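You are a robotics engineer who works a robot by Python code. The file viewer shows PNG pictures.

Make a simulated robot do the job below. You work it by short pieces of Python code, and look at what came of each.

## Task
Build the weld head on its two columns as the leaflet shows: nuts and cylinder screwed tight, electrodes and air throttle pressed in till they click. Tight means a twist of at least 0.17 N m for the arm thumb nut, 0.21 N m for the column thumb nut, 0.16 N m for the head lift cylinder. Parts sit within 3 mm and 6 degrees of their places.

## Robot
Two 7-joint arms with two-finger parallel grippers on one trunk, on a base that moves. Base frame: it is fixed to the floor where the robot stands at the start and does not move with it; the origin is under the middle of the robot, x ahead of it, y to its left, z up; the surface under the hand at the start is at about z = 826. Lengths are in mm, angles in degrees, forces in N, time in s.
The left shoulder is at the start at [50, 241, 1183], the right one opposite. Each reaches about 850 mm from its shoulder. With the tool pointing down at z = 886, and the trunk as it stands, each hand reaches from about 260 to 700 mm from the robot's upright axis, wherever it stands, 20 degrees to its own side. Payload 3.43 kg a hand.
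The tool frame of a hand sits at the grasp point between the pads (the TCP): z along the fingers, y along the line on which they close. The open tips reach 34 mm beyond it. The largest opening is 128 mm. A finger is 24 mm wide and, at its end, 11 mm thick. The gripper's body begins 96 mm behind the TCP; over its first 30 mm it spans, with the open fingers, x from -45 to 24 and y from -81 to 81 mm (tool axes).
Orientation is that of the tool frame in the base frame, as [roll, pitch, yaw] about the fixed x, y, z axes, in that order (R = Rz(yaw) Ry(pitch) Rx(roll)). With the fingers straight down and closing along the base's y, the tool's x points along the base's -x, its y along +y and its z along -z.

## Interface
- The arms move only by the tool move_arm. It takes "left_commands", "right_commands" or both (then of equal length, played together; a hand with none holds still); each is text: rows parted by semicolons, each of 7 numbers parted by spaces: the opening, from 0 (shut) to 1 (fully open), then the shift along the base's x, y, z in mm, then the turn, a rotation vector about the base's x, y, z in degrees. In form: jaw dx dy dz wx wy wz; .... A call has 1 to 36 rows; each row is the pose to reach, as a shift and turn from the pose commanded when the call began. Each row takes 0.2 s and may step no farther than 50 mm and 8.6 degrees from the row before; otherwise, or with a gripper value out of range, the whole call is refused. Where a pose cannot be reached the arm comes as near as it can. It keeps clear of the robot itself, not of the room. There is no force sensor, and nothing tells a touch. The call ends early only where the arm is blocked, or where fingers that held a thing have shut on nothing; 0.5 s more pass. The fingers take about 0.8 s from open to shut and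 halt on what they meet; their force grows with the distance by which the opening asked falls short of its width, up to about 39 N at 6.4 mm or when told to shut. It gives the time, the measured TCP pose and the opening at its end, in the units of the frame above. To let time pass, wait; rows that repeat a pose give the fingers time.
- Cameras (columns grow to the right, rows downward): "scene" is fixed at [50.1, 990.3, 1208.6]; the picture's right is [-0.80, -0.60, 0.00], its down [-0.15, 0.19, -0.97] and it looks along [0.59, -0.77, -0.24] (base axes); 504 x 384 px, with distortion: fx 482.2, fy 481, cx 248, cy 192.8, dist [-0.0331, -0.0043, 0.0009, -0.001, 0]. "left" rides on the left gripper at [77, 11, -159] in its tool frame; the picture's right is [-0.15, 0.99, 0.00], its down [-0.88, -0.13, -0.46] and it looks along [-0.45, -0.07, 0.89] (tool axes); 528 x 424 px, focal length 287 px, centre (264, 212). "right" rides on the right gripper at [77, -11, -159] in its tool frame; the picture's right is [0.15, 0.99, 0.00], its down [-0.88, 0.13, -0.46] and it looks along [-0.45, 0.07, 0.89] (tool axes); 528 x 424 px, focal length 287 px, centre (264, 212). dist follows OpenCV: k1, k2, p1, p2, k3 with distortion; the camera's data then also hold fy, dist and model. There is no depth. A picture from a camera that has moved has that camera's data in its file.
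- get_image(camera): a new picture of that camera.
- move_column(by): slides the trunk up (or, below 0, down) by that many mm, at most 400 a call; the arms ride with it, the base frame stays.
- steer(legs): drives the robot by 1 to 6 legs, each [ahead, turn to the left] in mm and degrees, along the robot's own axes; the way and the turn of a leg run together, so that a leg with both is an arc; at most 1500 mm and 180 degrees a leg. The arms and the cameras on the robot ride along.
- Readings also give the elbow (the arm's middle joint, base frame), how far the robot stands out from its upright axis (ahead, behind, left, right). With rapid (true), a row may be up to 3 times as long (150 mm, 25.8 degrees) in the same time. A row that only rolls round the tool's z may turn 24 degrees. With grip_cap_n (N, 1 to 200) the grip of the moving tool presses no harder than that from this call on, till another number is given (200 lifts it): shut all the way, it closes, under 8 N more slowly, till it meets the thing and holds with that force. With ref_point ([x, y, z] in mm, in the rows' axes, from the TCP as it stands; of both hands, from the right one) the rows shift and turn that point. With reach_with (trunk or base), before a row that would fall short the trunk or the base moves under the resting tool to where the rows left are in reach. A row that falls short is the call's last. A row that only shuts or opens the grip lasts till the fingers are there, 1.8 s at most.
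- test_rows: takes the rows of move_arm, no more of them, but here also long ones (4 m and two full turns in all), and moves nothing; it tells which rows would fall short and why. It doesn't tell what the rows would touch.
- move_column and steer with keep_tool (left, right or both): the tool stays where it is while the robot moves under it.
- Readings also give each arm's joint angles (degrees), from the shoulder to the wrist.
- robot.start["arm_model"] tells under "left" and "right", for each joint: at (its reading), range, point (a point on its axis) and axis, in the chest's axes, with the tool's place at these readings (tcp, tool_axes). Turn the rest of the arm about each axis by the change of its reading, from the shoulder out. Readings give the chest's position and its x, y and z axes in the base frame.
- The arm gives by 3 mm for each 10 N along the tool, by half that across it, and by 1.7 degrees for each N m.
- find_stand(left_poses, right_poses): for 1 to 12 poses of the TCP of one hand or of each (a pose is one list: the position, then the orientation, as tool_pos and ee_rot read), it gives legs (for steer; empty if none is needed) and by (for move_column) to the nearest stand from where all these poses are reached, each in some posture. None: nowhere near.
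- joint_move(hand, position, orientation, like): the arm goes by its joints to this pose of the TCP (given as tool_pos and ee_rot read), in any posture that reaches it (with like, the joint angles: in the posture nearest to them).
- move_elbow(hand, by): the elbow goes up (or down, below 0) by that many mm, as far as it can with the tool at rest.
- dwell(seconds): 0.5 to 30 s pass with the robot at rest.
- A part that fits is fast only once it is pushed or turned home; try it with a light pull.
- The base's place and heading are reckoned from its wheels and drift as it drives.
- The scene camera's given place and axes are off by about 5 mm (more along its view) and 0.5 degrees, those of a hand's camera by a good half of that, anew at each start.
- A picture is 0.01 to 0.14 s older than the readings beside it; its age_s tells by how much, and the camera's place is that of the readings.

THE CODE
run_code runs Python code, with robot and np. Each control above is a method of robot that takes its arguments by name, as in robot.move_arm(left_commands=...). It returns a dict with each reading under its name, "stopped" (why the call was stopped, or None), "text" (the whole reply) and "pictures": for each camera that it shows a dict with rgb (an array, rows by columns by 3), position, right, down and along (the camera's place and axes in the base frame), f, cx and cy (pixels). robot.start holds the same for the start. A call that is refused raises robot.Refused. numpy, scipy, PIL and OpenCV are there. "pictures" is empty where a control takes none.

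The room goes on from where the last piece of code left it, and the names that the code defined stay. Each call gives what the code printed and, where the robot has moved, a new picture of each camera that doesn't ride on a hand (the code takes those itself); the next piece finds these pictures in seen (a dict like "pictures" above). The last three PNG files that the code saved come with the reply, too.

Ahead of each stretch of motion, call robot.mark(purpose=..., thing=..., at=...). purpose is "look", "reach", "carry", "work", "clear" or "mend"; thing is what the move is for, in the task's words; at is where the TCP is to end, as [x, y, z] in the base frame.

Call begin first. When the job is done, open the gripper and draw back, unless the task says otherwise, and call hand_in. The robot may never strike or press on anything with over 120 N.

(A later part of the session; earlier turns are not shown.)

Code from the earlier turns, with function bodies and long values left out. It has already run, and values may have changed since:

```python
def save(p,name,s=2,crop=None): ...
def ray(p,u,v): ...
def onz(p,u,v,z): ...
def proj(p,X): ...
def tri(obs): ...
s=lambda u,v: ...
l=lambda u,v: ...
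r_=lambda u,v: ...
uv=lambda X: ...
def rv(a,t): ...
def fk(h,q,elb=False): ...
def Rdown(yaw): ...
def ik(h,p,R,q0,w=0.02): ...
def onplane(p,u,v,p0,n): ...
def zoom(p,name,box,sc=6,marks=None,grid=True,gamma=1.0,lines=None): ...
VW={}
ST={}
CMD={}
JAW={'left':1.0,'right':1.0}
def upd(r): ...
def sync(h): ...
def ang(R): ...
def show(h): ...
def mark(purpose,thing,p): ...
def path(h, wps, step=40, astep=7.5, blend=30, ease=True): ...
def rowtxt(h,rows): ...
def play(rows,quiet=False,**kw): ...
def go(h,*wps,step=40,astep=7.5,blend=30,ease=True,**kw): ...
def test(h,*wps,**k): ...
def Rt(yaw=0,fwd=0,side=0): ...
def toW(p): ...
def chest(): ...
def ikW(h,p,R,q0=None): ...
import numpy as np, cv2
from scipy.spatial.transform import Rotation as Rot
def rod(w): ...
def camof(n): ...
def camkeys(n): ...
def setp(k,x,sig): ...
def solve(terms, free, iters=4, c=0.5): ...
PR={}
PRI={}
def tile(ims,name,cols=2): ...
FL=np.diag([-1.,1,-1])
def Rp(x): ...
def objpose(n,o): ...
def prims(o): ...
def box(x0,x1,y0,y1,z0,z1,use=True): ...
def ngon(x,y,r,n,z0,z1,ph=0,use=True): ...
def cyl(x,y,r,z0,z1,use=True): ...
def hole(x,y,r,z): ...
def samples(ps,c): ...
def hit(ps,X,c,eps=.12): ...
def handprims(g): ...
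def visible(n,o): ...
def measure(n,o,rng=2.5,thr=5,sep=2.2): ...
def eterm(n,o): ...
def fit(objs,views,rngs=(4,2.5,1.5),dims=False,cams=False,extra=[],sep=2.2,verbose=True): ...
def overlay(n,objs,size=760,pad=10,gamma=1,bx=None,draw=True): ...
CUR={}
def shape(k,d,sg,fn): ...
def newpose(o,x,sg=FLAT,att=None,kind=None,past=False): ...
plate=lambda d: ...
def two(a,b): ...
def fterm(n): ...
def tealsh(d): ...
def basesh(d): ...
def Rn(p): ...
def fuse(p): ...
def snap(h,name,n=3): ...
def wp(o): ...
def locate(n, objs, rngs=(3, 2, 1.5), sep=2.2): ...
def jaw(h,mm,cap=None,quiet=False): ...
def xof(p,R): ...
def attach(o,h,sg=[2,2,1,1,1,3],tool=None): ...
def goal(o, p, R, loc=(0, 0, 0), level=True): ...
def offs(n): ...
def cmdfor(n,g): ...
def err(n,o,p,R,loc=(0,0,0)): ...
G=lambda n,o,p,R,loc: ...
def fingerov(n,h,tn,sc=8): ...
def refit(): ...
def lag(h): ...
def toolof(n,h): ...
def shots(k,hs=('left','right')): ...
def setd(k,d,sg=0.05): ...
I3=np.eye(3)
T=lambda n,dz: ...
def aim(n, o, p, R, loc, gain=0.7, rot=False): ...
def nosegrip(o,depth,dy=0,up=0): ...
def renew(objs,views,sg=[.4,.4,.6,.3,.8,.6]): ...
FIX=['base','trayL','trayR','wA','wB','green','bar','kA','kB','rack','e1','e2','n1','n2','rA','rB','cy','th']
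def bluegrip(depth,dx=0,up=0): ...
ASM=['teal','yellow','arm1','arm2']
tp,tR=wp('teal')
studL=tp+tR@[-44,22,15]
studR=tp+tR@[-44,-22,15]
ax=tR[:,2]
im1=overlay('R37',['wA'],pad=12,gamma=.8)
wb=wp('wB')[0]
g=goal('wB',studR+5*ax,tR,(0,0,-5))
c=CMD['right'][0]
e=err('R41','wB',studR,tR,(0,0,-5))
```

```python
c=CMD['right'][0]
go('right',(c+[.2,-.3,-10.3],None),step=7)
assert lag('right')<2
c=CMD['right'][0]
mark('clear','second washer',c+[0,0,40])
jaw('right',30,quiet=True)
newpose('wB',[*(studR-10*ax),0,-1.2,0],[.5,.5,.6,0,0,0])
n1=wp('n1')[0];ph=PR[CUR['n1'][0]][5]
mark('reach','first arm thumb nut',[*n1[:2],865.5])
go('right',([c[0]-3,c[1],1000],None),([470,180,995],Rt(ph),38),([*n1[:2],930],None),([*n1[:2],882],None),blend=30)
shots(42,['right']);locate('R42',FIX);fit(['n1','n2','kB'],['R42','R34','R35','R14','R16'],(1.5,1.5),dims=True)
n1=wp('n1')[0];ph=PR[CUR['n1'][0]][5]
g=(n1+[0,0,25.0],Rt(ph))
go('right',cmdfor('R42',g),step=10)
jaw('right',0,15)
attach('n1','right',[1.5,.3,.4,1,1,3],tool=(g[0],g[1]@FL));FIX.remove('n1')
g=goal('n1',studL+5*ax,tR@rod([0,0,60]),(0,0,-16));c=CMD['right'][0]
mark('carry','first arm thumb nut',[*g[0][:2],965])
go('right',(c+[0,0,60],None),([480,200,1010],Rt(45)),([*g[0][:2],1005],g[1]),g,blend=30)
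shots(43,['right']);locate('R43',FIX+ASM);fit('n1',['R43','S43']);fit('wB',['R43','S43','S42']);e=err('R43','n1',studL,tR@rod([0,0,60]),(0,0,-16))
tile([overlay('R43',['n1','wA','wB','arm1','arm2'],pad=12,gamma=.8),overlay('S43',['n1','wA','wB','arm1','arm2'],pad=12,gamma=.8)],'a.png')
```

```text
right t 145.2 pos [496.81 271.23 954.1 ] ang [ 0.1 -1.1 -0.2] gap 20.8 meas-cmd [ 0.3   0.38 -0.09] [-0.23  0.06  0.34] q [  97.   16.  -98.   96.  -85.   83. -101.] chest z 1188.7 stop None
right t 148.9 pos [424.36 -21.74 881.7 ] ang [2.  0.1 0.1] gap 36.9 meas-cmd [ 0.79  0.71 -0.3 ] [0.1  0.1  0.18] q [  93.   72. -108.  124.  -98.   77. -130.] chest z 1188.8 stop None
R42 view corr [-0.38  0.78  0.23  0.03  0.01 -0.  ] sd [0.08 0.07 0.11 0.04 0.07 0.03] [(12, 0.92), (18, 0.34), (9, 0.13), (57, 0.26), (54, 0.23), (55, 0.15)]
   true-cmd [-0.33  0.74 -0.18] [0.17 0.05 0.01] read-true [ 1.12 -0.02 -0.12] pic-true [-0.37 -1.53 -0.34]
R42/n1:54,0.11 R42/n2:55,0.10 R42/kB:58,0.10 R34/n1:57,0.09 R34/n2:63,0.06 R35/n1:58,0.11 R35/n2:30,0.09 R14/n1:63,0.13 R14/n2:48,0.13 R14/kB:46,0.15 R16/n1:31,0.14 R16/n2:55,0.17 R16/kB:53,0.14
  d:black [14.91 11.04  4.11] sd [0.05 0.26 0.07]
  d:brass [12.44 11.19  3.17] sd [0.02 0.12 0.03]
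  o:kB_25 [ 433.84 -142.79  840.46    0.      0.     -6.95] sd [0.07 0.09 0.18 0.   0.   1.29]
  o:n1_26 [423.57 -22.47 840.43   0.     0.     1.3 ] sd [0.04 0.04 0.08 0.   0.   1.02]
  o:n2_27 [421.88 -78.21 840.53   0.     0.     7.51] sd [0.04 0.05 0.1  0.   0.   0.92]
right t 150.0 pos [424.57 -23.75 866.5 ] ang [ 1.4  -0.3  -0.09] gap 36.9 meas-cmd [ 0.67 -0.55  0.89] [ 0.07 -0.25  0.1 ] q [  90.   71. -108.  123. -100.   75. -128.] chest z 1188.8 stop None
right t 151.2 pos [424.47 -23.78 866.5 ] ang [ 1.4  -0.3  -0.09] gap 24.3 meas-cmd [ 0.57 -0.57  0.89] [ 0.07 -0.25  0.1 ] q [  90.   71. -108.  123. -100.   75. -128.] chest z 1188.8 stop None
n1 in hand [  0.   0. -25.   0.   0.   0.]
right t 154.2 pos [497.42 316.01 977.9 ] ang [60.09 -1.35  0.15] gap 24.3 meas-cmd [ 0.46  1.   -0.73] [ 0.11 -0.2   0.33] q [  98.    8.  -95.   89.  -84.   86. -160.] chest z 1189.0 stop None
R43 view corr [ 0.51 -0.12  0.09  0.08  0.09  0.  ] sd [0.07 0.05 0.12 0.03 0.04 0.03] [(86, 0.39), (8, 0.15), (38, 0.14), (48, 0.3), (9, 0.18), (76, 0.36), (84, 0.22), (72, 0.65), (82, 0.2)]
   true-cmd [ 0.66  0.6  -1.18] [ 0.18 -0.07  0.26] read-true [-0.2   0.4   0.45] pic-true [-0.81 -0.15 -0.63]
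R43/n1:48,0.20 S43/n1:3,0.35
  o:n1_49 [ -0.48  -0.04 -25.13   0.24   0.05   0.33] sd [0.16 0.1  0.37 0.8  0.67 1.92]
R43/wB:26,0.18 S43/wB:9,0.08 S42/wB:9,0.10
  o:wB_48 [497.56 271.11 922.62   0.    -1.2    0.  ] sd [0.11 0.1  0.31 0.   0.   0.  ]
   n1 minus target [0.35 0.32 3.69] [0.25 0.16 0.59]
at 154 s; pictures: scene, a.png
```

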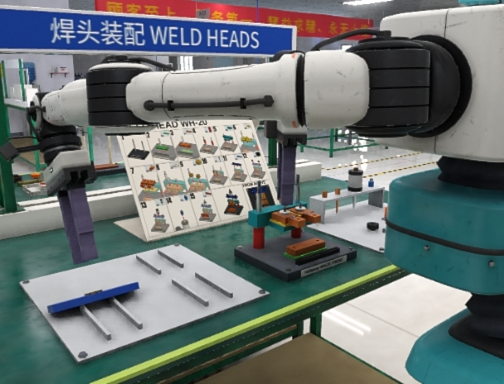

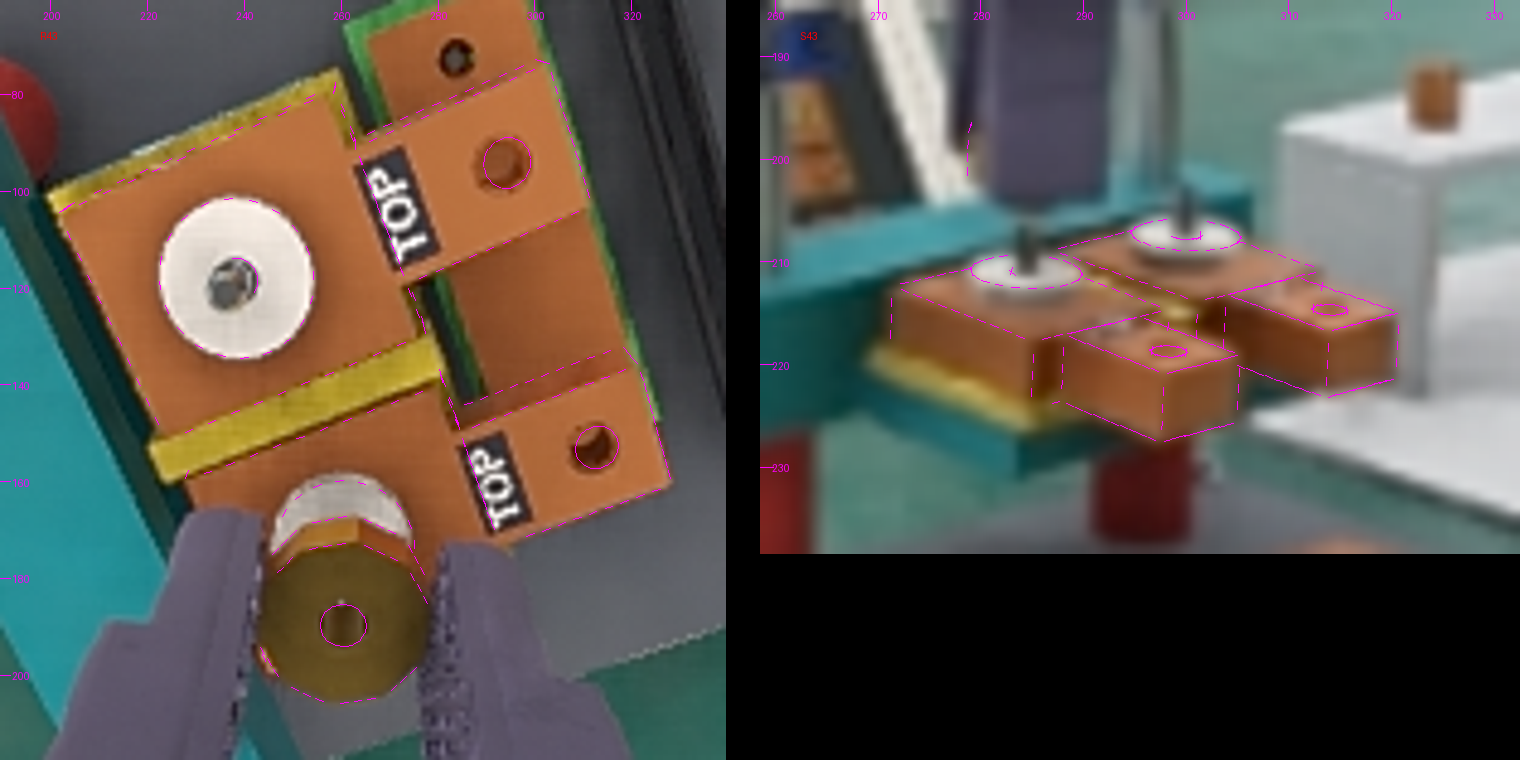

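```python
K=[43]
def state(o,p,R,loc,refs,h='right',pic=False):
    K[0]+=1;k=K[0];n=h[0].upper()+str(k);shots(k,[h]);locate(n,[r_ for r_ in refs if r_!=o])
    old=CUR[o][0];newpose(o,PR[old].copy(),PRI[old][1],att=h)
    for m in(n,'S%d'%k): VW[m]['state'][o]=CUR[o]
    fit(o,[n],(3,2,1.5),verbose=False);print('   in hand',PR[CUR[o][0]]);e=err(n,o,p,R,loc);return n,e
go('right',aim('R43','n1',studL+1.5*ax,tR,(0,0,-16)),aim('R43','n1',studL-3.5*ax,tR,(0,0,-16)),step=4,blend=.5)
n,e=state('n1',studL,tR,(0,0,-16),FIX+ASM+['wB'])
if e[2]<-2.7:
    go('right',(CMD['right'][0]-3.5*ax,None),step=4)
    n,e=state('n1',studL,tR,(0,0,-16),FIX+ASM+['wB'])
tile([overlay(n,['n1','wA','wB','arm1','arm2'],pad=12,gamma=.8),overlay('S'+n[1:],['n1','wA','wB','arm1','arm2'],pad=12,gamma=.8)],'a.png')
```

```text
right t 155.2 pos [498.1  315.77 972.1 ] ang [59.79 -1.48 -0.05] gap 24.3 meas-cmd [1.34 0.98 0.66] [-0.07 -0.32  0.03] q [  97.    8.  -95.   89.  -84.   86. -159.] chest z 1189.0 stop None
R44 view corr [-0.49 -0.5  -0.61  0.09  0.17  0.08] sd [0.07 0.05 0.12 0.03 0.04 0.03] [(86, 0.42), (7, 0.29), (38, 0.15), (49, 0.38), (10, 0.19), (75, 0.31), (81, 0.29), (73, 0.58), (75, 0.28), (26, 0.14)]
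   true-cmd [ 0.33  0.03 -0.22] [ 0.13 -0.09  0.15] read-true [1.01 0.95 0.88] pic-true [-0.02  0.05  0.33]
   in hand [ -0.49  -0.03 -25.2    0.29   0.16   0.83]
   n1 minus target [-0.21 -0.54 -2.62] [-0.99  0.12 60.97]
at 155 s; pictures: scene, a.png
```

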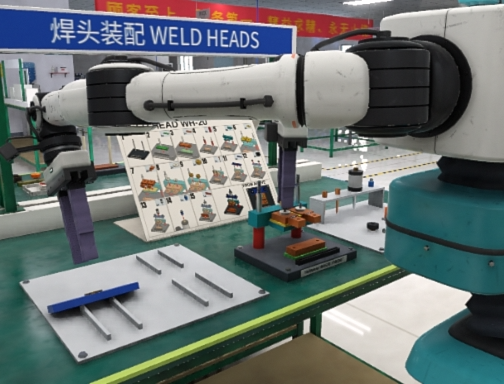

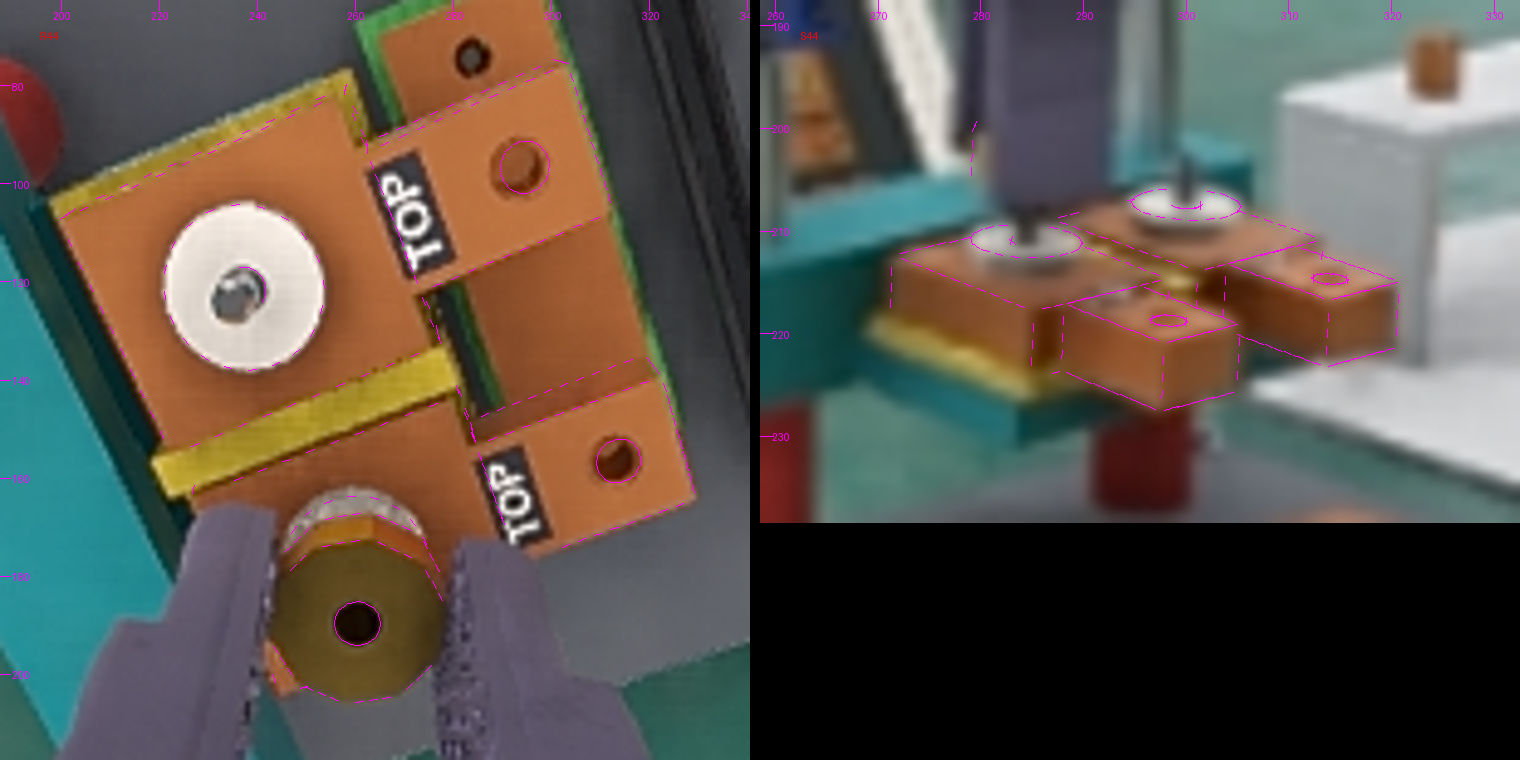

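```python
go('right',(CMD['right'][0]-4.5*ax+[0.1,.3,0],None),step=4)
n,e=state('n1',studL,tR,(0,0,-16),FIX+ASM+['wB'])
```

```text
right t 156.1 pos [496.69 314.06 969.5 ] ang [59.79 -1.48 -0.05] gap 24.3 meas-cmd [-0.27 -1.03  2.56] [-0.07 -0.32  0.03] q [  97.    8.  -95.   89.  -84.   85. -159.] chest z 1189.0 stop None
R45 view corr [ 0.59  0.26 -0.64  0.08  0.1   0.08] sd [0.06 0.05 0.11 0.03 0.04 0.03] [(85, 0.55), (7, 0.19), (37, 0.09), (47, 0.41), (10, 0.14), (74, 0.28), (81, 0.27), (73, 0.59), (73, 0.21), (26, 0.12)]
   true-cmd [ 0.54 -0.03  1.12] [ 0.07 -0.15  0.14] read-true [-0.81 -1.    1.44] pic-true [-0.38  0.47 -0.15]
   in hand [ -0.47  -0.01 -25.24   0.44   0.08   0.5 ]
   n1 minus target [ 0.2  -0.27 -5.82] [-0.88  0.11 60.63]
at 156 s; pictures: scene
```

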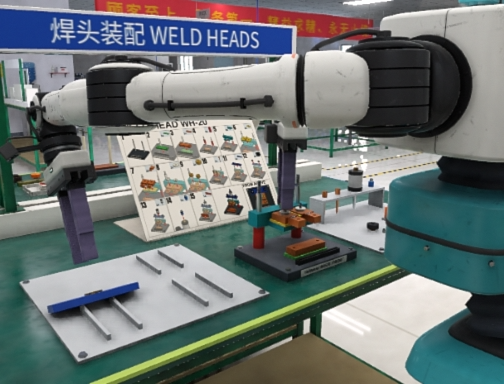

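```python
def twrows(h,deg,feed=0,st=20,j=None):
    p,R=CMD[h];n=int(np.ceil(abs(deg)/st));z=R[:,2];j=JAW[h] if j is None else j/128
    return [(p+z*feed*(i+1)/n,R@rod([0,0,deg*(i+1)/n]),j) for i in range(n)]
def twist(h,deg,feed=0,st=20,j=None,**kw):
    # deg>0: clockwise from above
    try: return play({h:twrows(h,deg,feed,st,j)},**kw)
    except robot.Refused as ex:
        print('refused',ex);return play({h:twrows(h,deg,feed,st,j)},rapid=True,**kw)
mark('work','first arm thumb nut',CMD['right'][0]-3*ax)
twist('right',160,.6)
n,e=state('n1',studL,tR,(0,0,-16),FIX+ASM+['wB'])
tile([overlay(n,['n1','wA','wB','arm1','arm2'],pad=12,gamma=.8),overlay('S'+n[1:],['n1','wA','wB','arm1','arm2'],pad=12,gamma=.8)],'a.png')
```

```text
right t 158.2 pos [497.21 314.82 968.8 ] ang [-100.6    -1.06   -0.3 ] gap 24.3 meas-cmd [ 0.25 -0.27  2.46] [-0.32  0.09 -0.36] q [ 102.    7. -102.   89.  -78.   80.   -0.] chest z 1189.1 stop None
R46 view corr [ 0.2   0.22 -0.38 -0.04 -0.05  0.05] sd [0.07 0.07 0.14 0.04 0.04 0.04] [(85, 0.6), (9, 1.05), (44, 0.29), (5, 0.55), (83, 0.37), (13, 0.18), (15, 0.15), (52, 0.48), (22, 0.31)]
   true-cmd [ 0.35 -0.27  1.21] [-0.31  0.07 -0.23] read-true [-0.11 -0.01  1.25] pic-true [-0.3  -0.43 -0.5 ]
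   in hand [ -0.39  -0.05 -25.2    0.33  -0.31   0.73]
   n1 minus target [ 0.32 -0.12 -6.28] [  1.69  -0.7  -99.47]
at 158 s; pictures: scene, a.png
```

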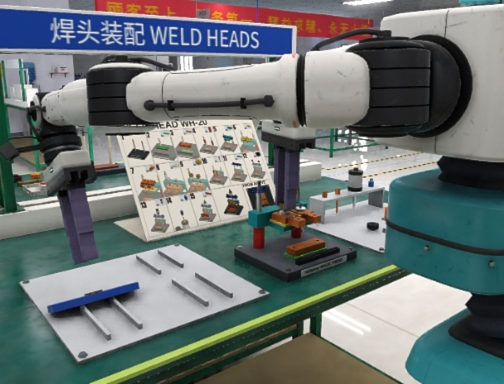

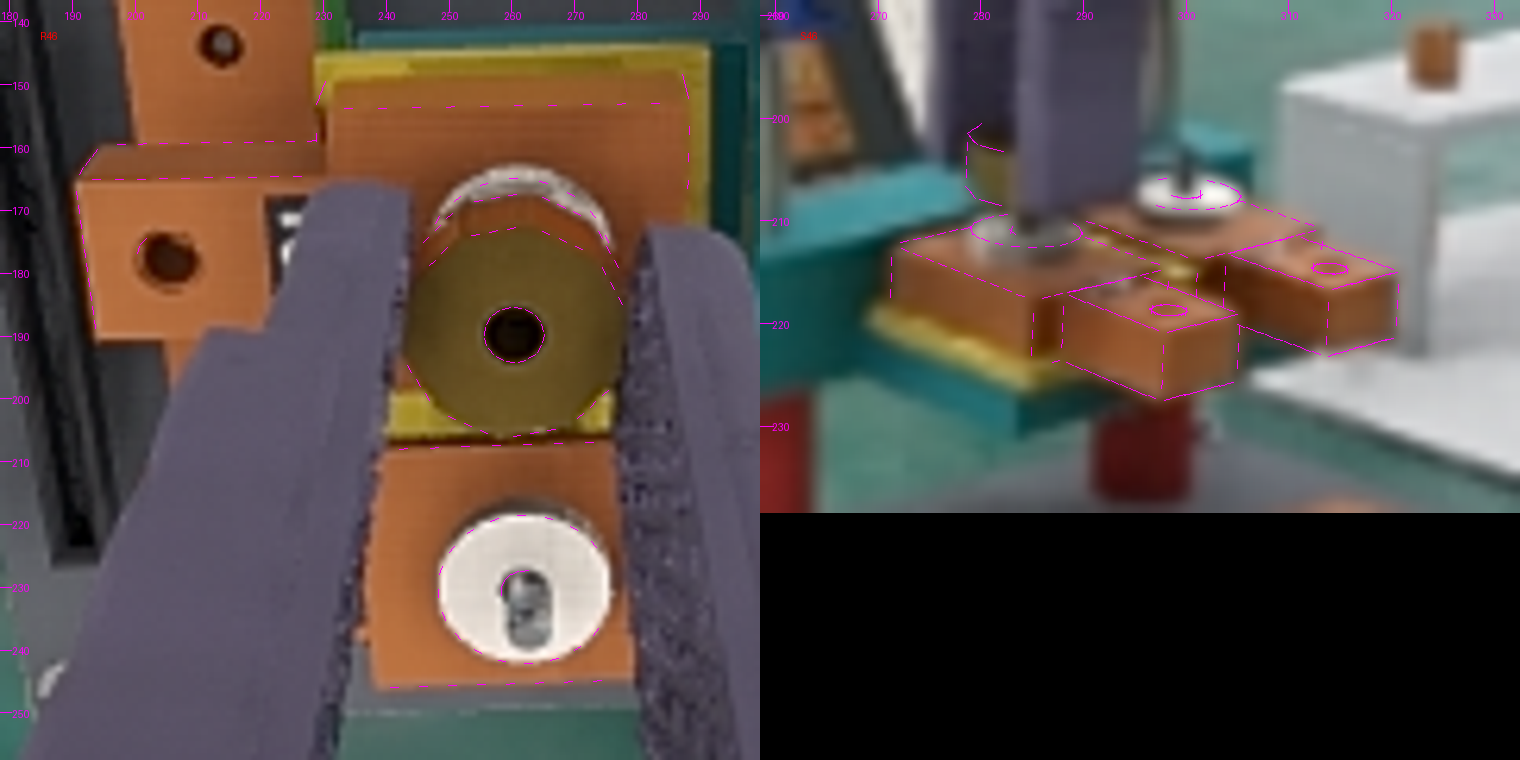

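```python
RF=FIX+ASM+['wB']
twist('right',164,.45,st=23)
n,e=state('n1',studL,tR,(0,0,-16),RF)
def regrip(h,deg,op,cap):
    jaw(h,op,quiet=True);twist(h,-deg,0,st=23.5,quiet=True);jaw(h,0,cap)
regrip('right',324,31,15)
n,e=state('n1',studL,tR,(0,0,-16),RF)
im1=overlay(n,['n1'],pad=22,gamma=.8)
twist('right',324,.9,st=23.5)
n,e=state('n1',studL,tR,(0,0,-16),RF)
tile([im1,overlay(n,['n1'],pad=22,gamma=.8),overlay('S'+n[1:],['n1','wA','wB','arm1','arm2'],pad=12,gamma=.8)],'a.png')
```

```text
right t 160.2 pos [497.58 315.02 967.5 ] ang [96.   -1.2   0.03] gap 24.3 meas-cmd [ 0.6  -0.07  1.61] [-0.   -0.05  0.24] q [ 114.    3. -116.   89.  -65.   68.  160.] chest z 1188.5 stop None
R47 view corr [ 0.38 -0.27 -0.81 -0.02 -0.05 -0.06] sd [0.06 0.05 0.12 0.03 0.04 0.03] [(80, 0.25), (6, 0.2), (21, 0.1), (20, 0.25), (3, 0.42), (63, 0.35), (63, 0.38), (77, 0.33), (47, 0.21), (23, 0.18)]
   true-cmd [0.26 0.1  0.73] [-0.02 -0.12  0.11] read-true [ 0.34 -0.18  0.88] pic-true [-1.11  0.73  0.74]
   in hand [ -0.32   0.   -25.26   0.23  -0.15   0.  ]
   n1 minus target [ 0.23 -0.12 -7.27] [-1.75 -0.03 96.1 ]
right t 165.3 pos [496.28 315.61 967.5 ] ang [59.89 -1.44  0.09] gap 24.1 meas-cmd [-0.69  0.52  1.61] [ 0.06 -0.28  0.13] q [  97.    8.  -96.   89.  -85.   85. -159.] chest z 1190.2 stop None
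R48 view corr [ 1.08 -0.68 -0.9  -0.02  0.12 -0.04] sd [0.06 0.04 0.11 0.03 0.04 0.03] [(82, 0.37), (7, 0.29), (41, 0.12), (48, 0.28), (10, 0.37), (75, 0.29), (82, 0.29), (74, 0.52), (72, 0.22), (26, 0.18)]
   true-cmd [ 0.73  0.31 -0.07] [ 0.   -0.12  0.02] read-true [-1.42  0.21  1.68] pic-true [-0.75  1.15  0.12]
   in hand [ -0.33   0.01 -25.1    0.28  -0.12   0.03]
   n1 minus target [ 0.51  0.18 -7.91] [-0.96 -0.1  60.04]
right t 168.7 pos [496.93 314.33 964.9 ] ang [95.7  -1.29  0.13] gap 23.7 meas-cmd [-0.07 -0.76 -0.09] [ 0.11 -0.14 -0.06] q [ 113.    3. -116.   89.  -66.   68.  160.] chest z 1190.1 stop None
R49 view corr [ 0.61  0.2  -0.63  0.01  0.01 -0.03] sd [0.05 0.05 0.12 0.04 0.04 0.03] [(82, 0.33), (6, 0.31), (22, 0.15), (20, 0.12), (3, 0.26), (65, 0.44), (63, 0.29), (78, 0.27), (47, 0.17), (23, 0.1)]
   true-cmd [ 0.3  0.4 -0.4] [ 0.09 -0.12 -0.07] read-true [-0.37 -1.16  0.31] pic-true [-0.86  0.75  0.94]
   in hand [ -0.3    0.04 -25.03   0.11  -0.13  -0.35]
   n1 minus target [ 0.28  0.27 -9.08] [-1.77 -0.21 95.57]
at 169 s; pictures: scene, a.png
```

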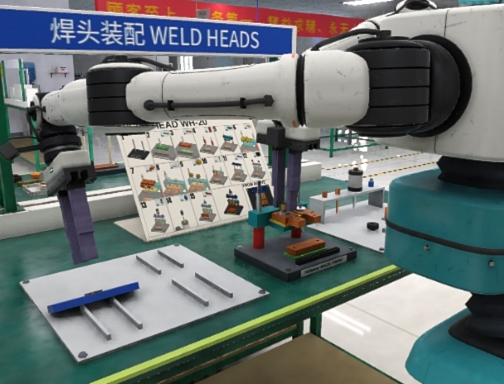

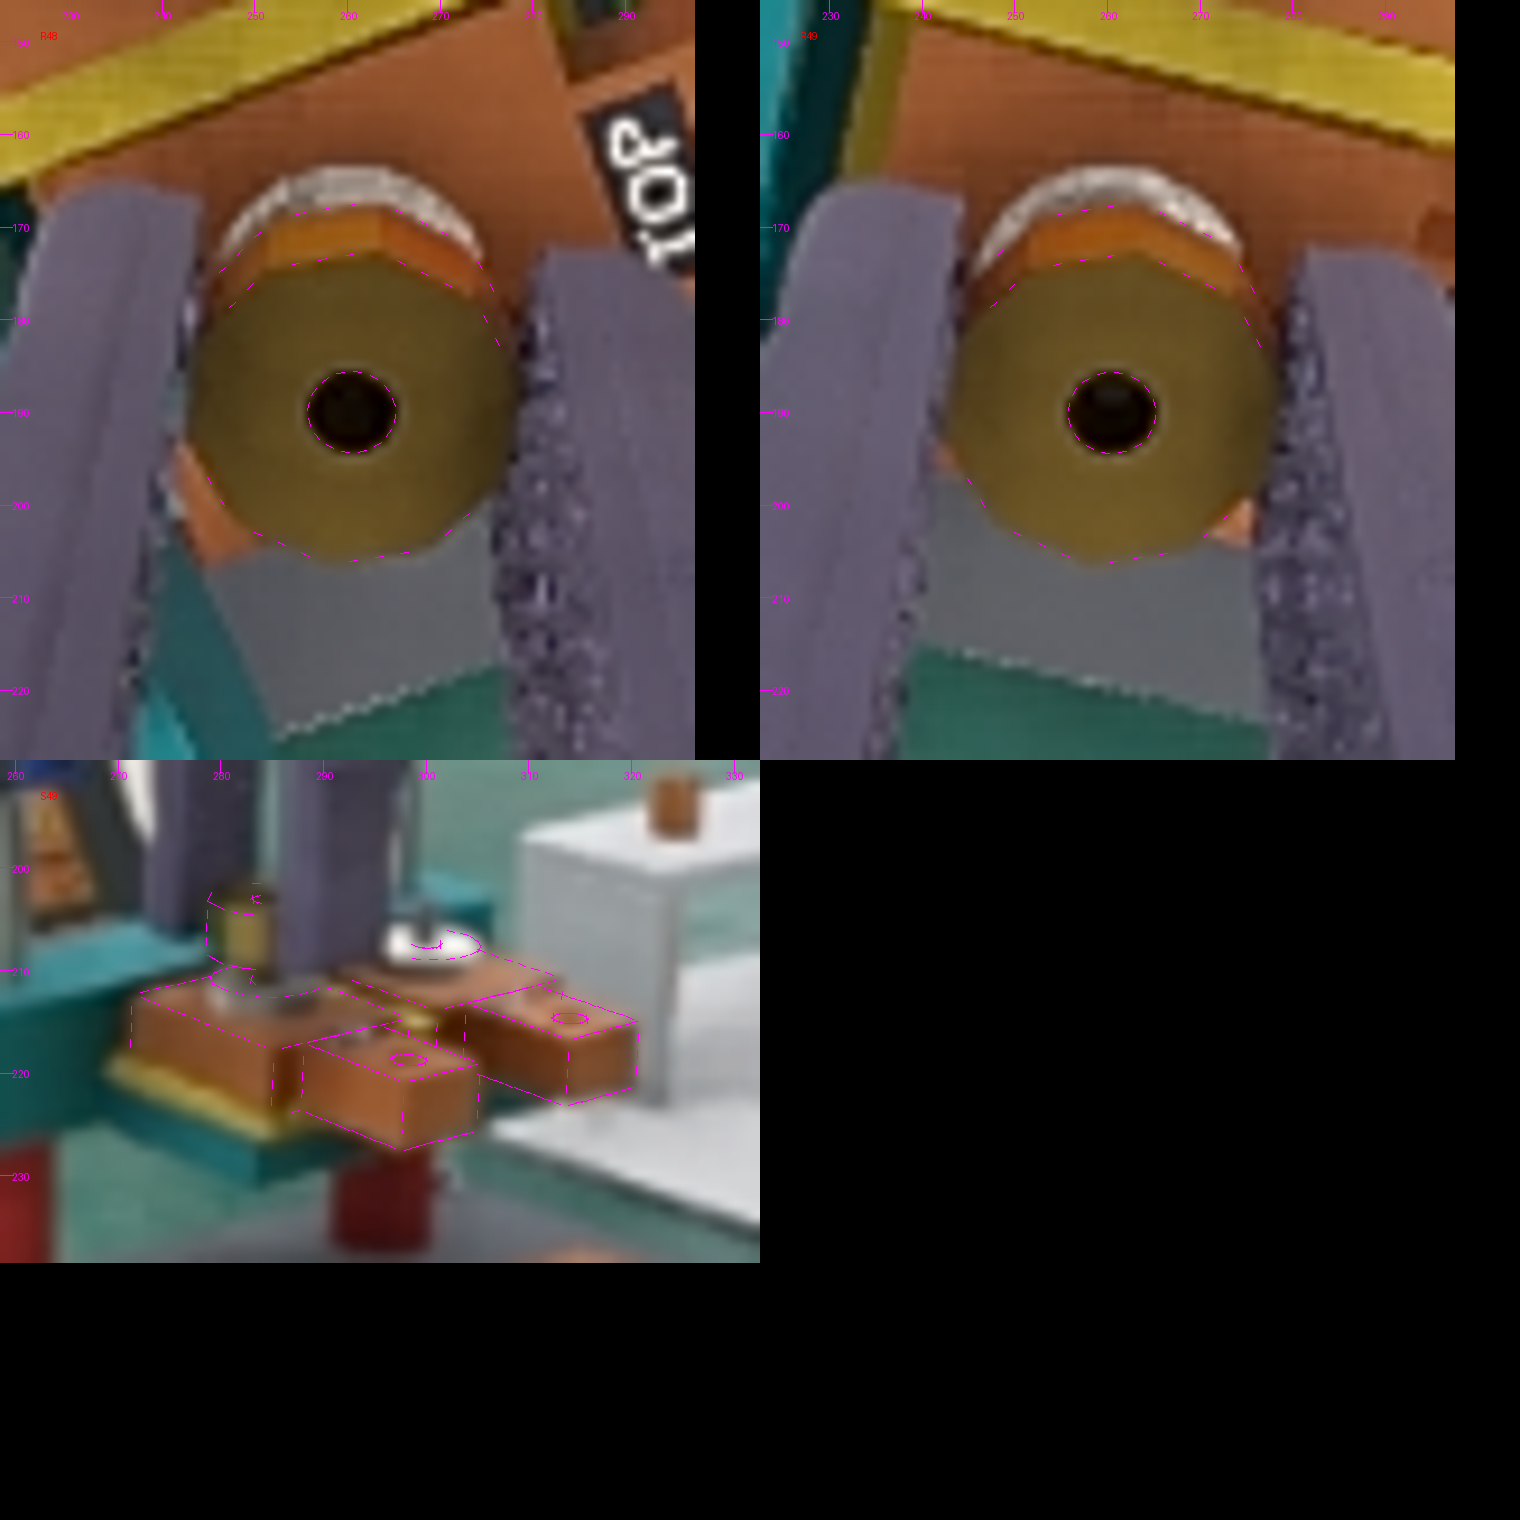

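```python
def ylag(h): return float(np.degrees(Rot.from_matrix(ST[h][1]@CMD[h][1].T).as_rotvec())[2])
def phase(o,n):
    # turn of the nut's flats in the hand (deg, mod 36), by trying several starts
    k=VW[n]['state'][o][0];x0=PR[k].copy();best=None;pr0=PRI[k]
    for a in(0,9,18,27):
        PR[k]=x0.copy();PR[k][5]=a;sg=pr0[1].copy();sg[5]=30;PRI[k]=(PR[k].copy(),sg)
        fit(o,[n],(2,1.5),verbose=False);r_=eterm(n,o)[0]();c_=np.mean(np.minimum(r_**2,.5))
        if best is None or c_<best[0]: best=(c_,PR[k].copy())
    PR[k]=best[1];PR[k][5]=(PR[k][5]+10)%36-10;PRI[k]=(PR[k].copy(),pr0[1]);return PR[k][5]
import io,contextlib
def brief(o,p,R,loc,refs,ph=True):
    with contextlib.redirect_stdout(io.StringIO()):
        n,e=state(o,p,R,loc,refs);a=phase(o,n) if ph else 0;e=err(n,o,p,R,loc)
    d,D=offs(n);yl=np.degrees(Rot.from_matrix(D).as_rotvec())[2]
    print(n,'err',e,'phase %.1f'%a,'lag z %.2f yaw %.2f (read %.2f)'%(d[2],yl,ylag('right')),'gap',ST['rightg'],'q7',ST['rightq'][6],'in hand',PR[CUR[o][0]][:5]);return n,e,a,yl
regrip('right',324,31,15)
n,e,a0,y0=brief('n1',studL,tR,(0,0,-16),RF)
for i in range(6):
    r=twist('right',50,.25,st=17,quiet=True)
    n,e,a,yl=brief('n1',studL,tR,(0,0,-16),RF)
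    if r['stopped'] or abs(a-a0)>3 or yl>.45: break
tile([overlay(n,['n1'],pad=22,gamma=.8),overlay('S'+n[1:],['n1','wA','wB','arm1','arm2'],pad=12,gamma=.8)],'a.png')
```

```text
right t 174.0 pos [497.24 313.9  965.2 ] ang [60.2  -1.12 -0.06] gap 22.7 meas-cmd [ 0.25 -1.19  0.21] [-0.09  0.04  0.43] q [  97.    8.  -96.   89.  -84.   85. -160.] chest z 1188.0 stop None
R50 err [ 0.49 -0.03 -8.4 ] phase -3.1 lag z 0.04 yaw 0.30 (read 0.43) gap 22.7 q7 -159.7 in hand [ -0.07   0.03 -24.8   -0.14  -0.2 ]
R51 err [ 0.59 -0.3  -8.28] phase -2.7 lag z 0.15 yaw -0.20 (read -0.16) gap 22.6 q7 -109.3 in hand [ -0.1    0.02 -24.54  -0.41  -0.62]
R52 err [ 0.44 -0.09 -8.2 ] phase -3.2 lag z 0.28 yaw 0.09 (read 0.14) gap 22.5 q7 -59.8 in hand [ -0.11   0.02 -24.35   0.36  -0.75]
R53 err [ 0.47 -0.27 -8.33] phase -2.2 lag z 0.30 yaw -0.21 (read -0.16) gap 22.5 q7 -10.2 in hand [ -0.1   -0.02 -24.25   0.74  -0.66]
R54 err [ 0.21 -0.3  -8.53] phase -3.1 lag z 0.36 yaw -0.26 (read -0.27) gap 22.5 q7 39.4 in hand [ -0.06   0.04 -24.26   0.6   -0.29]
R55 err [ 0.15 -0.12 -8.36] phase -3.8 lag z 0.61 yaw -0.20 (read -0.16) gap 22.5 q7 88.9 in hand [ -0.12  -0.01 -24.07   0.33  -0.54]
R56 err [ 0.2  -0.24 -8.75] phase -2.5 lag z 0.42 yaw -0.34 (read -0.35) gap 22.5 q7 137.8 in hand [ -0.13   0.05 -24.03   0.35   0.07]
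at 180 s; pictures: scene, a.png
```

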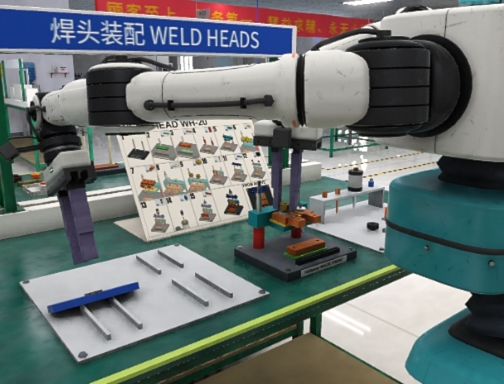

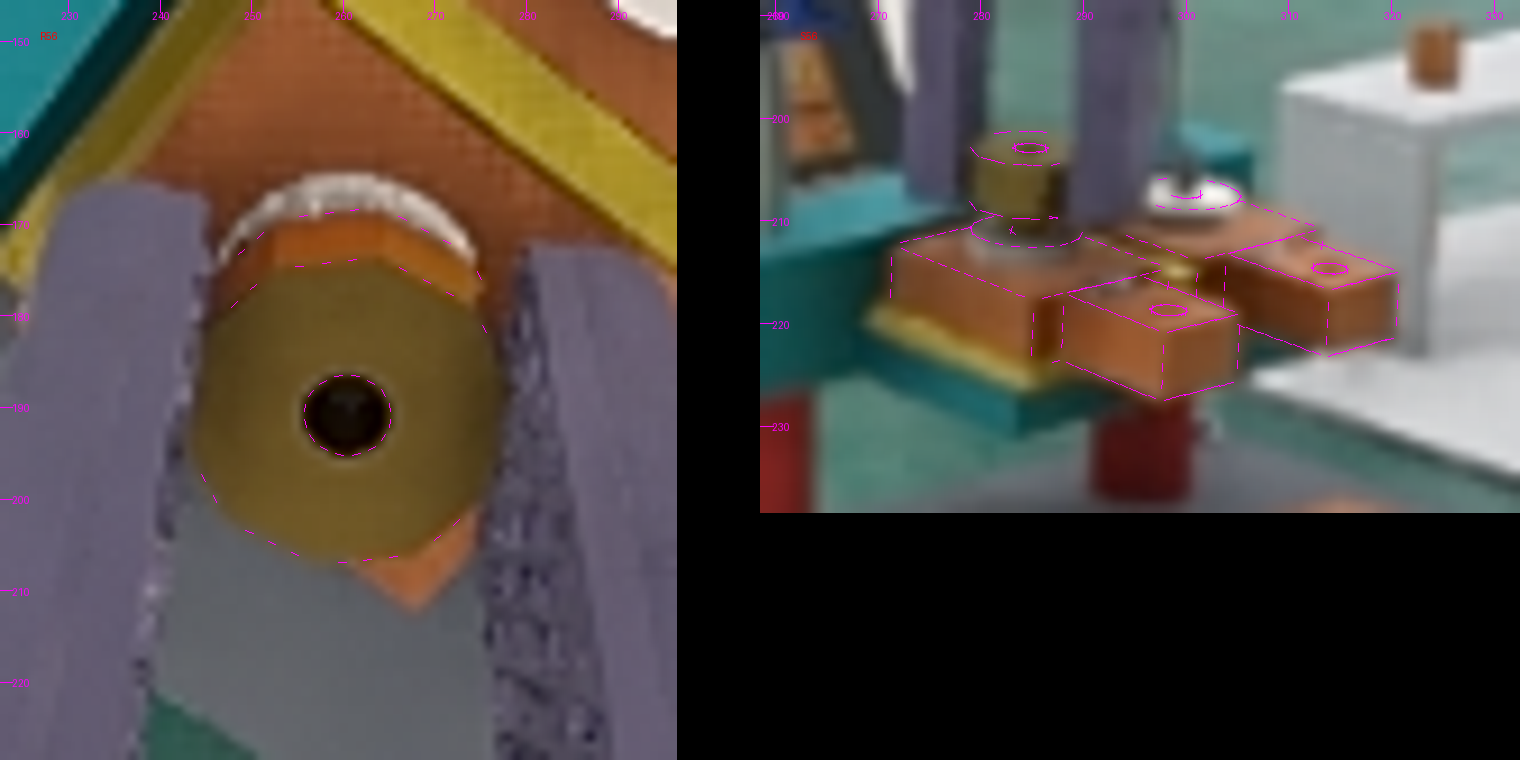

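```python
def phase(o,n):
    k=VW[n]['state'][o][0];x0=PR[k].copy();best=None;pr0=PRI[k]
    for a in(0,9,18,27):
        PR[k]=x0.copy();PR[k][5]=a;sg=pr0[1].copy();sg[5]=30;m=pr0[0].copy();m[5]=a;PRI[k]=(m,sg)
        fit(o,[n],(2,1.5),verbose=False);r_=eterm(n,o)[0]();c_=np.mean(np.minimum(r_**2,.5))
        if best is None or c_<best[0]: best=(c_,PR[k].copy())
    PR[k]=best[1];PR[k][5]=(PR[k][5]+10)%36-10;PRI[k]=pr0;return PR[k][5]
def fixz(o,z):
    k=CUR[o][0];PR[k][2]=z;PR[k][3:5]=0;PRI[k][1][2:5]=0
fixz('n1',-24.8)
jaw('right',31,quiet=True);twist('right',-300,0,st=23.5,quiet=True);jaw('right',0,15)
n,e,a0,y0=brief('n1',studL,tR,(0,0,-16),RF)
for i in range(6):
    r=twist('right',50,.17,st=17,quiet=True)
    n,e,a,yl=brief('n1',studL,tR,(0,0,-16),RF)
    if r['stopped'] or abs(a-a0)>4 or yl>.45: break
tile([overlay(n,['n1'],pad=22,gamma=.8),overlay('S'+n[1:],['n1','wA','wB','arm1','arm2'],pad=12,gamma=.8)],'a.png')
```

```text
right t 185.3 pos [497.35 315.48 963.8 ] ang [60.1  -1.08  0.07] gap 23.9 meas-cmd [0.33 0.38 0.31] [0.04 0.08 0.34] q [  97.    8.  -96.   89.  -84.   85. -160.] chest z 1189.0 stop None
R57 err [ 0.54  0.17 -9.89] phase 21.3 lag z 0.04 yaw 0.23 (read 0.34) gap 23.9 q7 -159.5 in hand [  0.37   0.05 -24.8    0.     0.  ]
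R58 err [ 0.63 -0.07 -9.82] phase 22.0 lag z 0.28 yaw -0.08 (read -0.06) gap 24.2 q7 -109.5 in hand [  0.43   0.05 -24.8    0.     0.  ]
R59 err [  0.58  -0.27 -10.02] phase 17.8 lag z 0.25 yaw -0.15 (read -0.06) gap 24.2 q7 -59.7 in hand [  0.46   0.04 -24.8    0.     0.  ]
R60 err [  0.4   -0.36 -10.15] phase 18.5 lag z 0.30 yaw -0.15 (read -0.16) gap 24.2 q7 -10.0 in hand [  0.37   0.04 -24.8    0.     0.  ]
R61 err [ -0.05  -0.36 -10.46] phase 18.1 lag z 0.17 yaw -0.19 (read -0.26) gap 24.2 q7 39.7 in hand [  0.4    0.01 -24.8    0.     0.  ]
R62 err [ -0.12  -0.02 -10.45] phase 18.1 lag z 0.35 yaw -0.05 (read 0.05) gap 24.2 q7 89.1 in hand [  0.44   0.02 -24.8    0.     0.  ]
R63 err [ -0.02   0.25 -10.62] phase 20.8 lag z 0.35 yaw 0.28 (read 0.25) gap 24.2 q7 137.3 in hand [  0.44   0.07 -24.8    0.     0.  ]
at 191 s; pictures: scene, a.png
```

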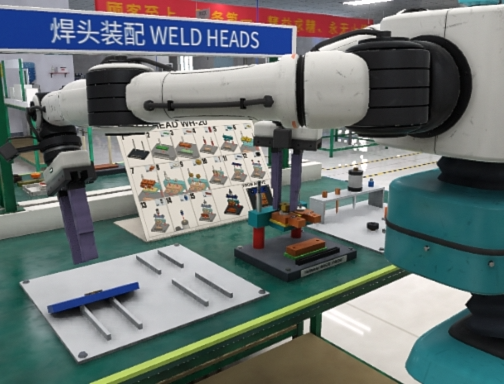

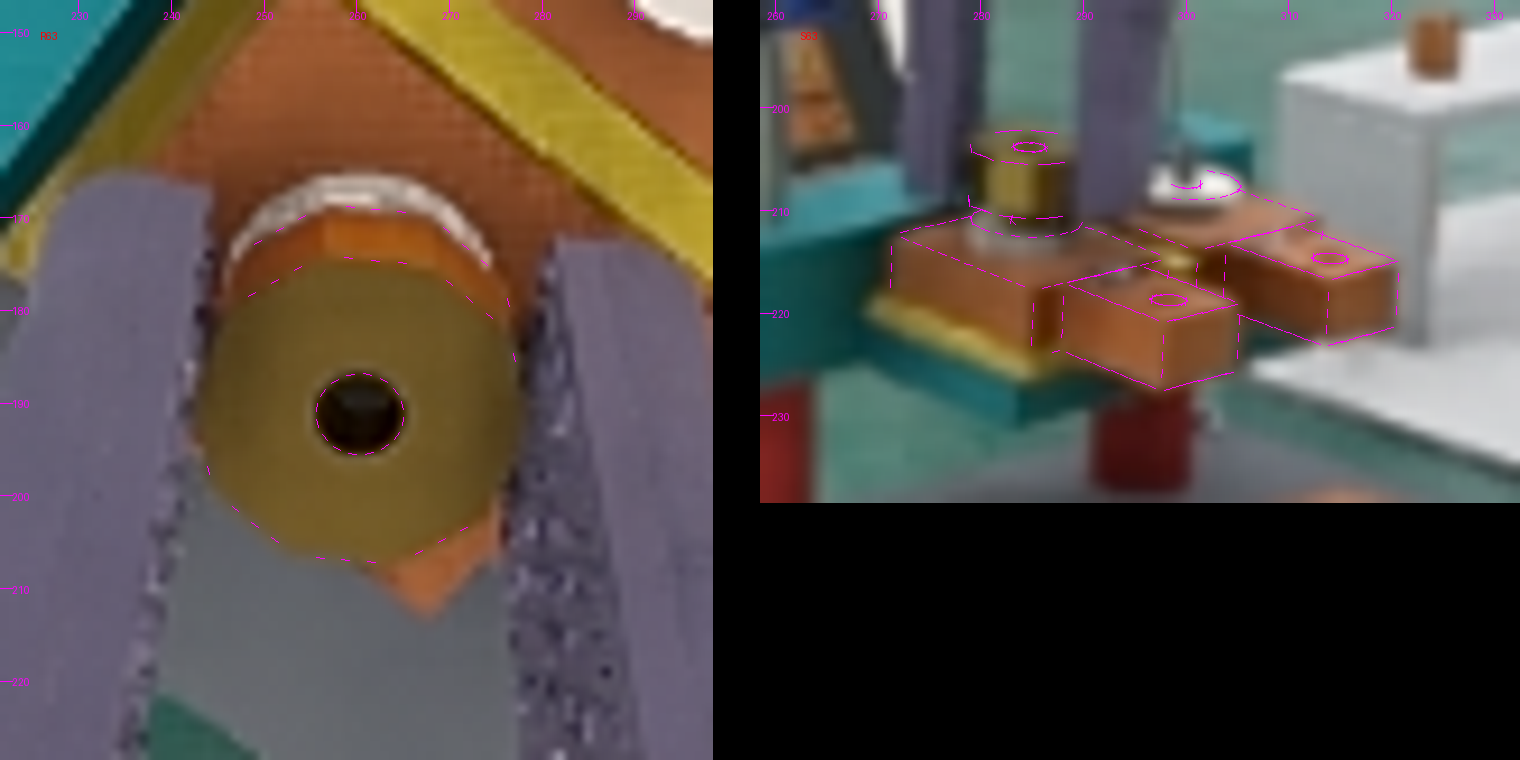

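```python
r=twist('right',12,0,st=6,quiet=True)
n,e,a,yl=brief('n1',studL,tR,(0,0,-16),RF)
def strip(ns,name='a.png',bx=(235,158,287,212),gamma=.7,cols=4):
    tile([overlay(m,[o for o in VW[m]['state']][:1],size=1520//cols,bx=bx,gamma=gamma,draw=False) for m in ns],name,cols)
strip(['R%d'%k for k in range(57,65)])
```

```text
R64 err [  0.17   0.35 -10.87] phase 21.7 lag z 0.09 yaw 0.18 (read 0.14) gap 24.2 q7 149.1 in hand [  0.42   0.04 -24.8    0.     0.  ]
at 192 s; pictures: scene, a.png
```

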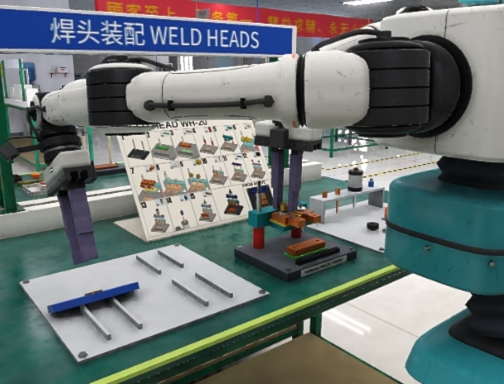

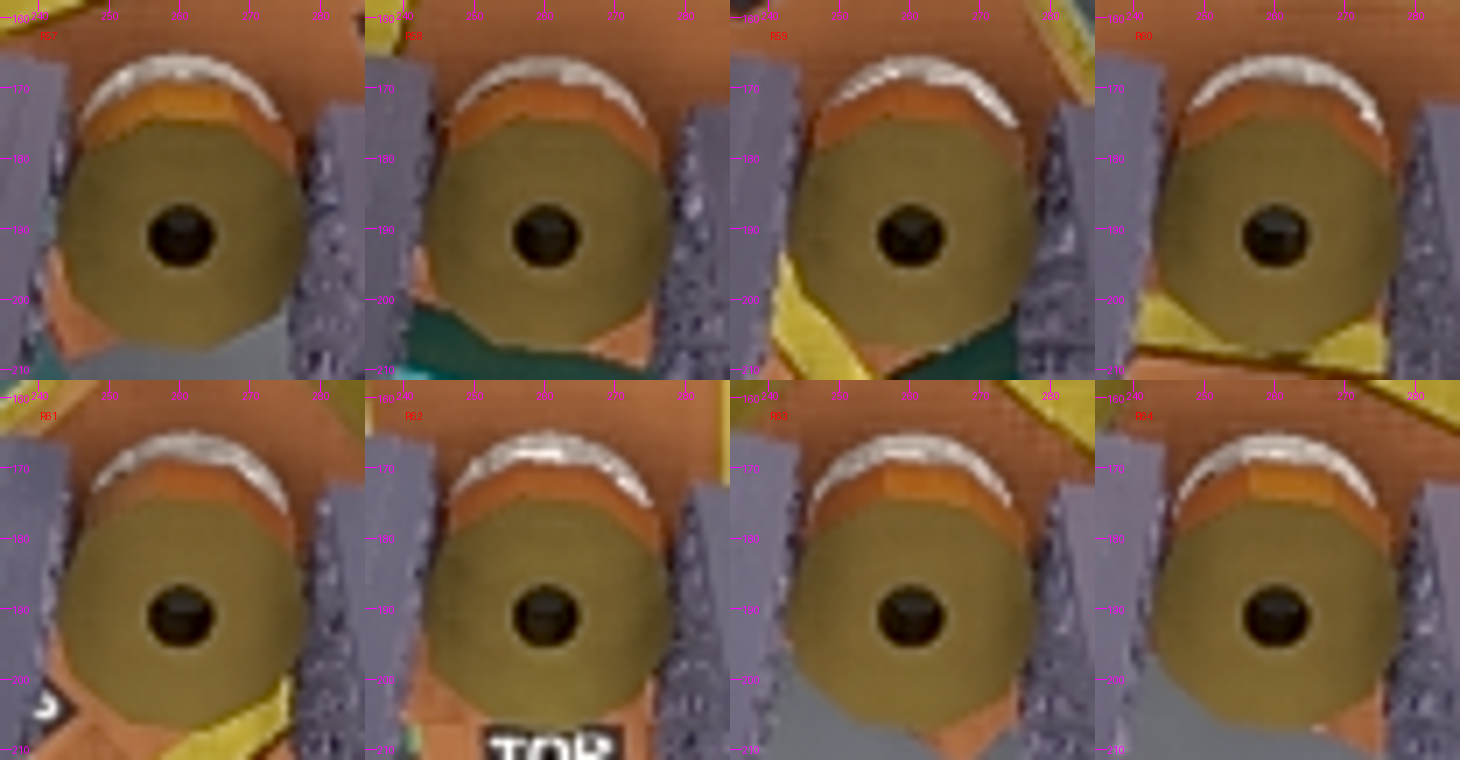

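```python
jaw('right',31,quiet=True);twist('right',-309,0,st=23.5,quiet=True);jaw('right',0,15)
n,e,a0,y0=brief('n1',studL,tR,(0,0,-16),RF);ns=[n]
for i in range(7):
    r=twist('right',45 if i>1 else 22,.1,st=12,quiet=True)
    n,e,a,yl=brief('n1',studL,tR,(0,0,-16),RF);ns.append(n)
    if r['stopped'] or abs(a-a0)>5 or yl>.55: break
strip(ns)
```

```text
right t 197.7 pos [497.84 314.78 963.3 ] ang [56.89 -1.36  0.07] gap 24.2 meas-cmd [ 0.8  -0.32  0.83] [ 0.04 -0.2   0.13] q [  97.    8.  -96.   89.  -85.   85. -156.] chest z 1189.1 stop None
R65 err [  0.82   0.58 -11.51] phase -5.9 lag z -0.55 yaw 0.17 (read 0.13) gap 24.2 q7 -156.4 in hand [  0.18   0.11 -24.8    0.     0.  ]
R66 err [  0.93   0.34 -11.38] phase -3.3 lag z -0.33 yaw -0.06 (read -0.17) gap 24.2 q7 -134.2 in hand [  0.16   0.12 -24.8    0.     0.  ]
R67 err [  1.08   0.12 -11.49] phase -1.5 lag z -0.33 yaw 0.12 (read 0.14) gap 24.2 q7 -112.6 in hand [  0.19   0.12 -24.8    0.     0.  ]
R68 err [  1.02  -0.48 -11.81] phase -1.0 lag z -0.56 yaw -0.04 (read -0.16) gap 24.2 q7 -67.5 in hand [  0.22   0.1  -24.8    0.     0.  ]
R69 err [  0.63  -0.77 -11.95] phase -0.7 lag z -0.60 yaw -0.24 (read -0.26) gap 24.2 q7 -22.6 in hand [  0.27   0.07 -24.8    0.     0.  ]
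at 202 s; pictures: scene, a.png
```

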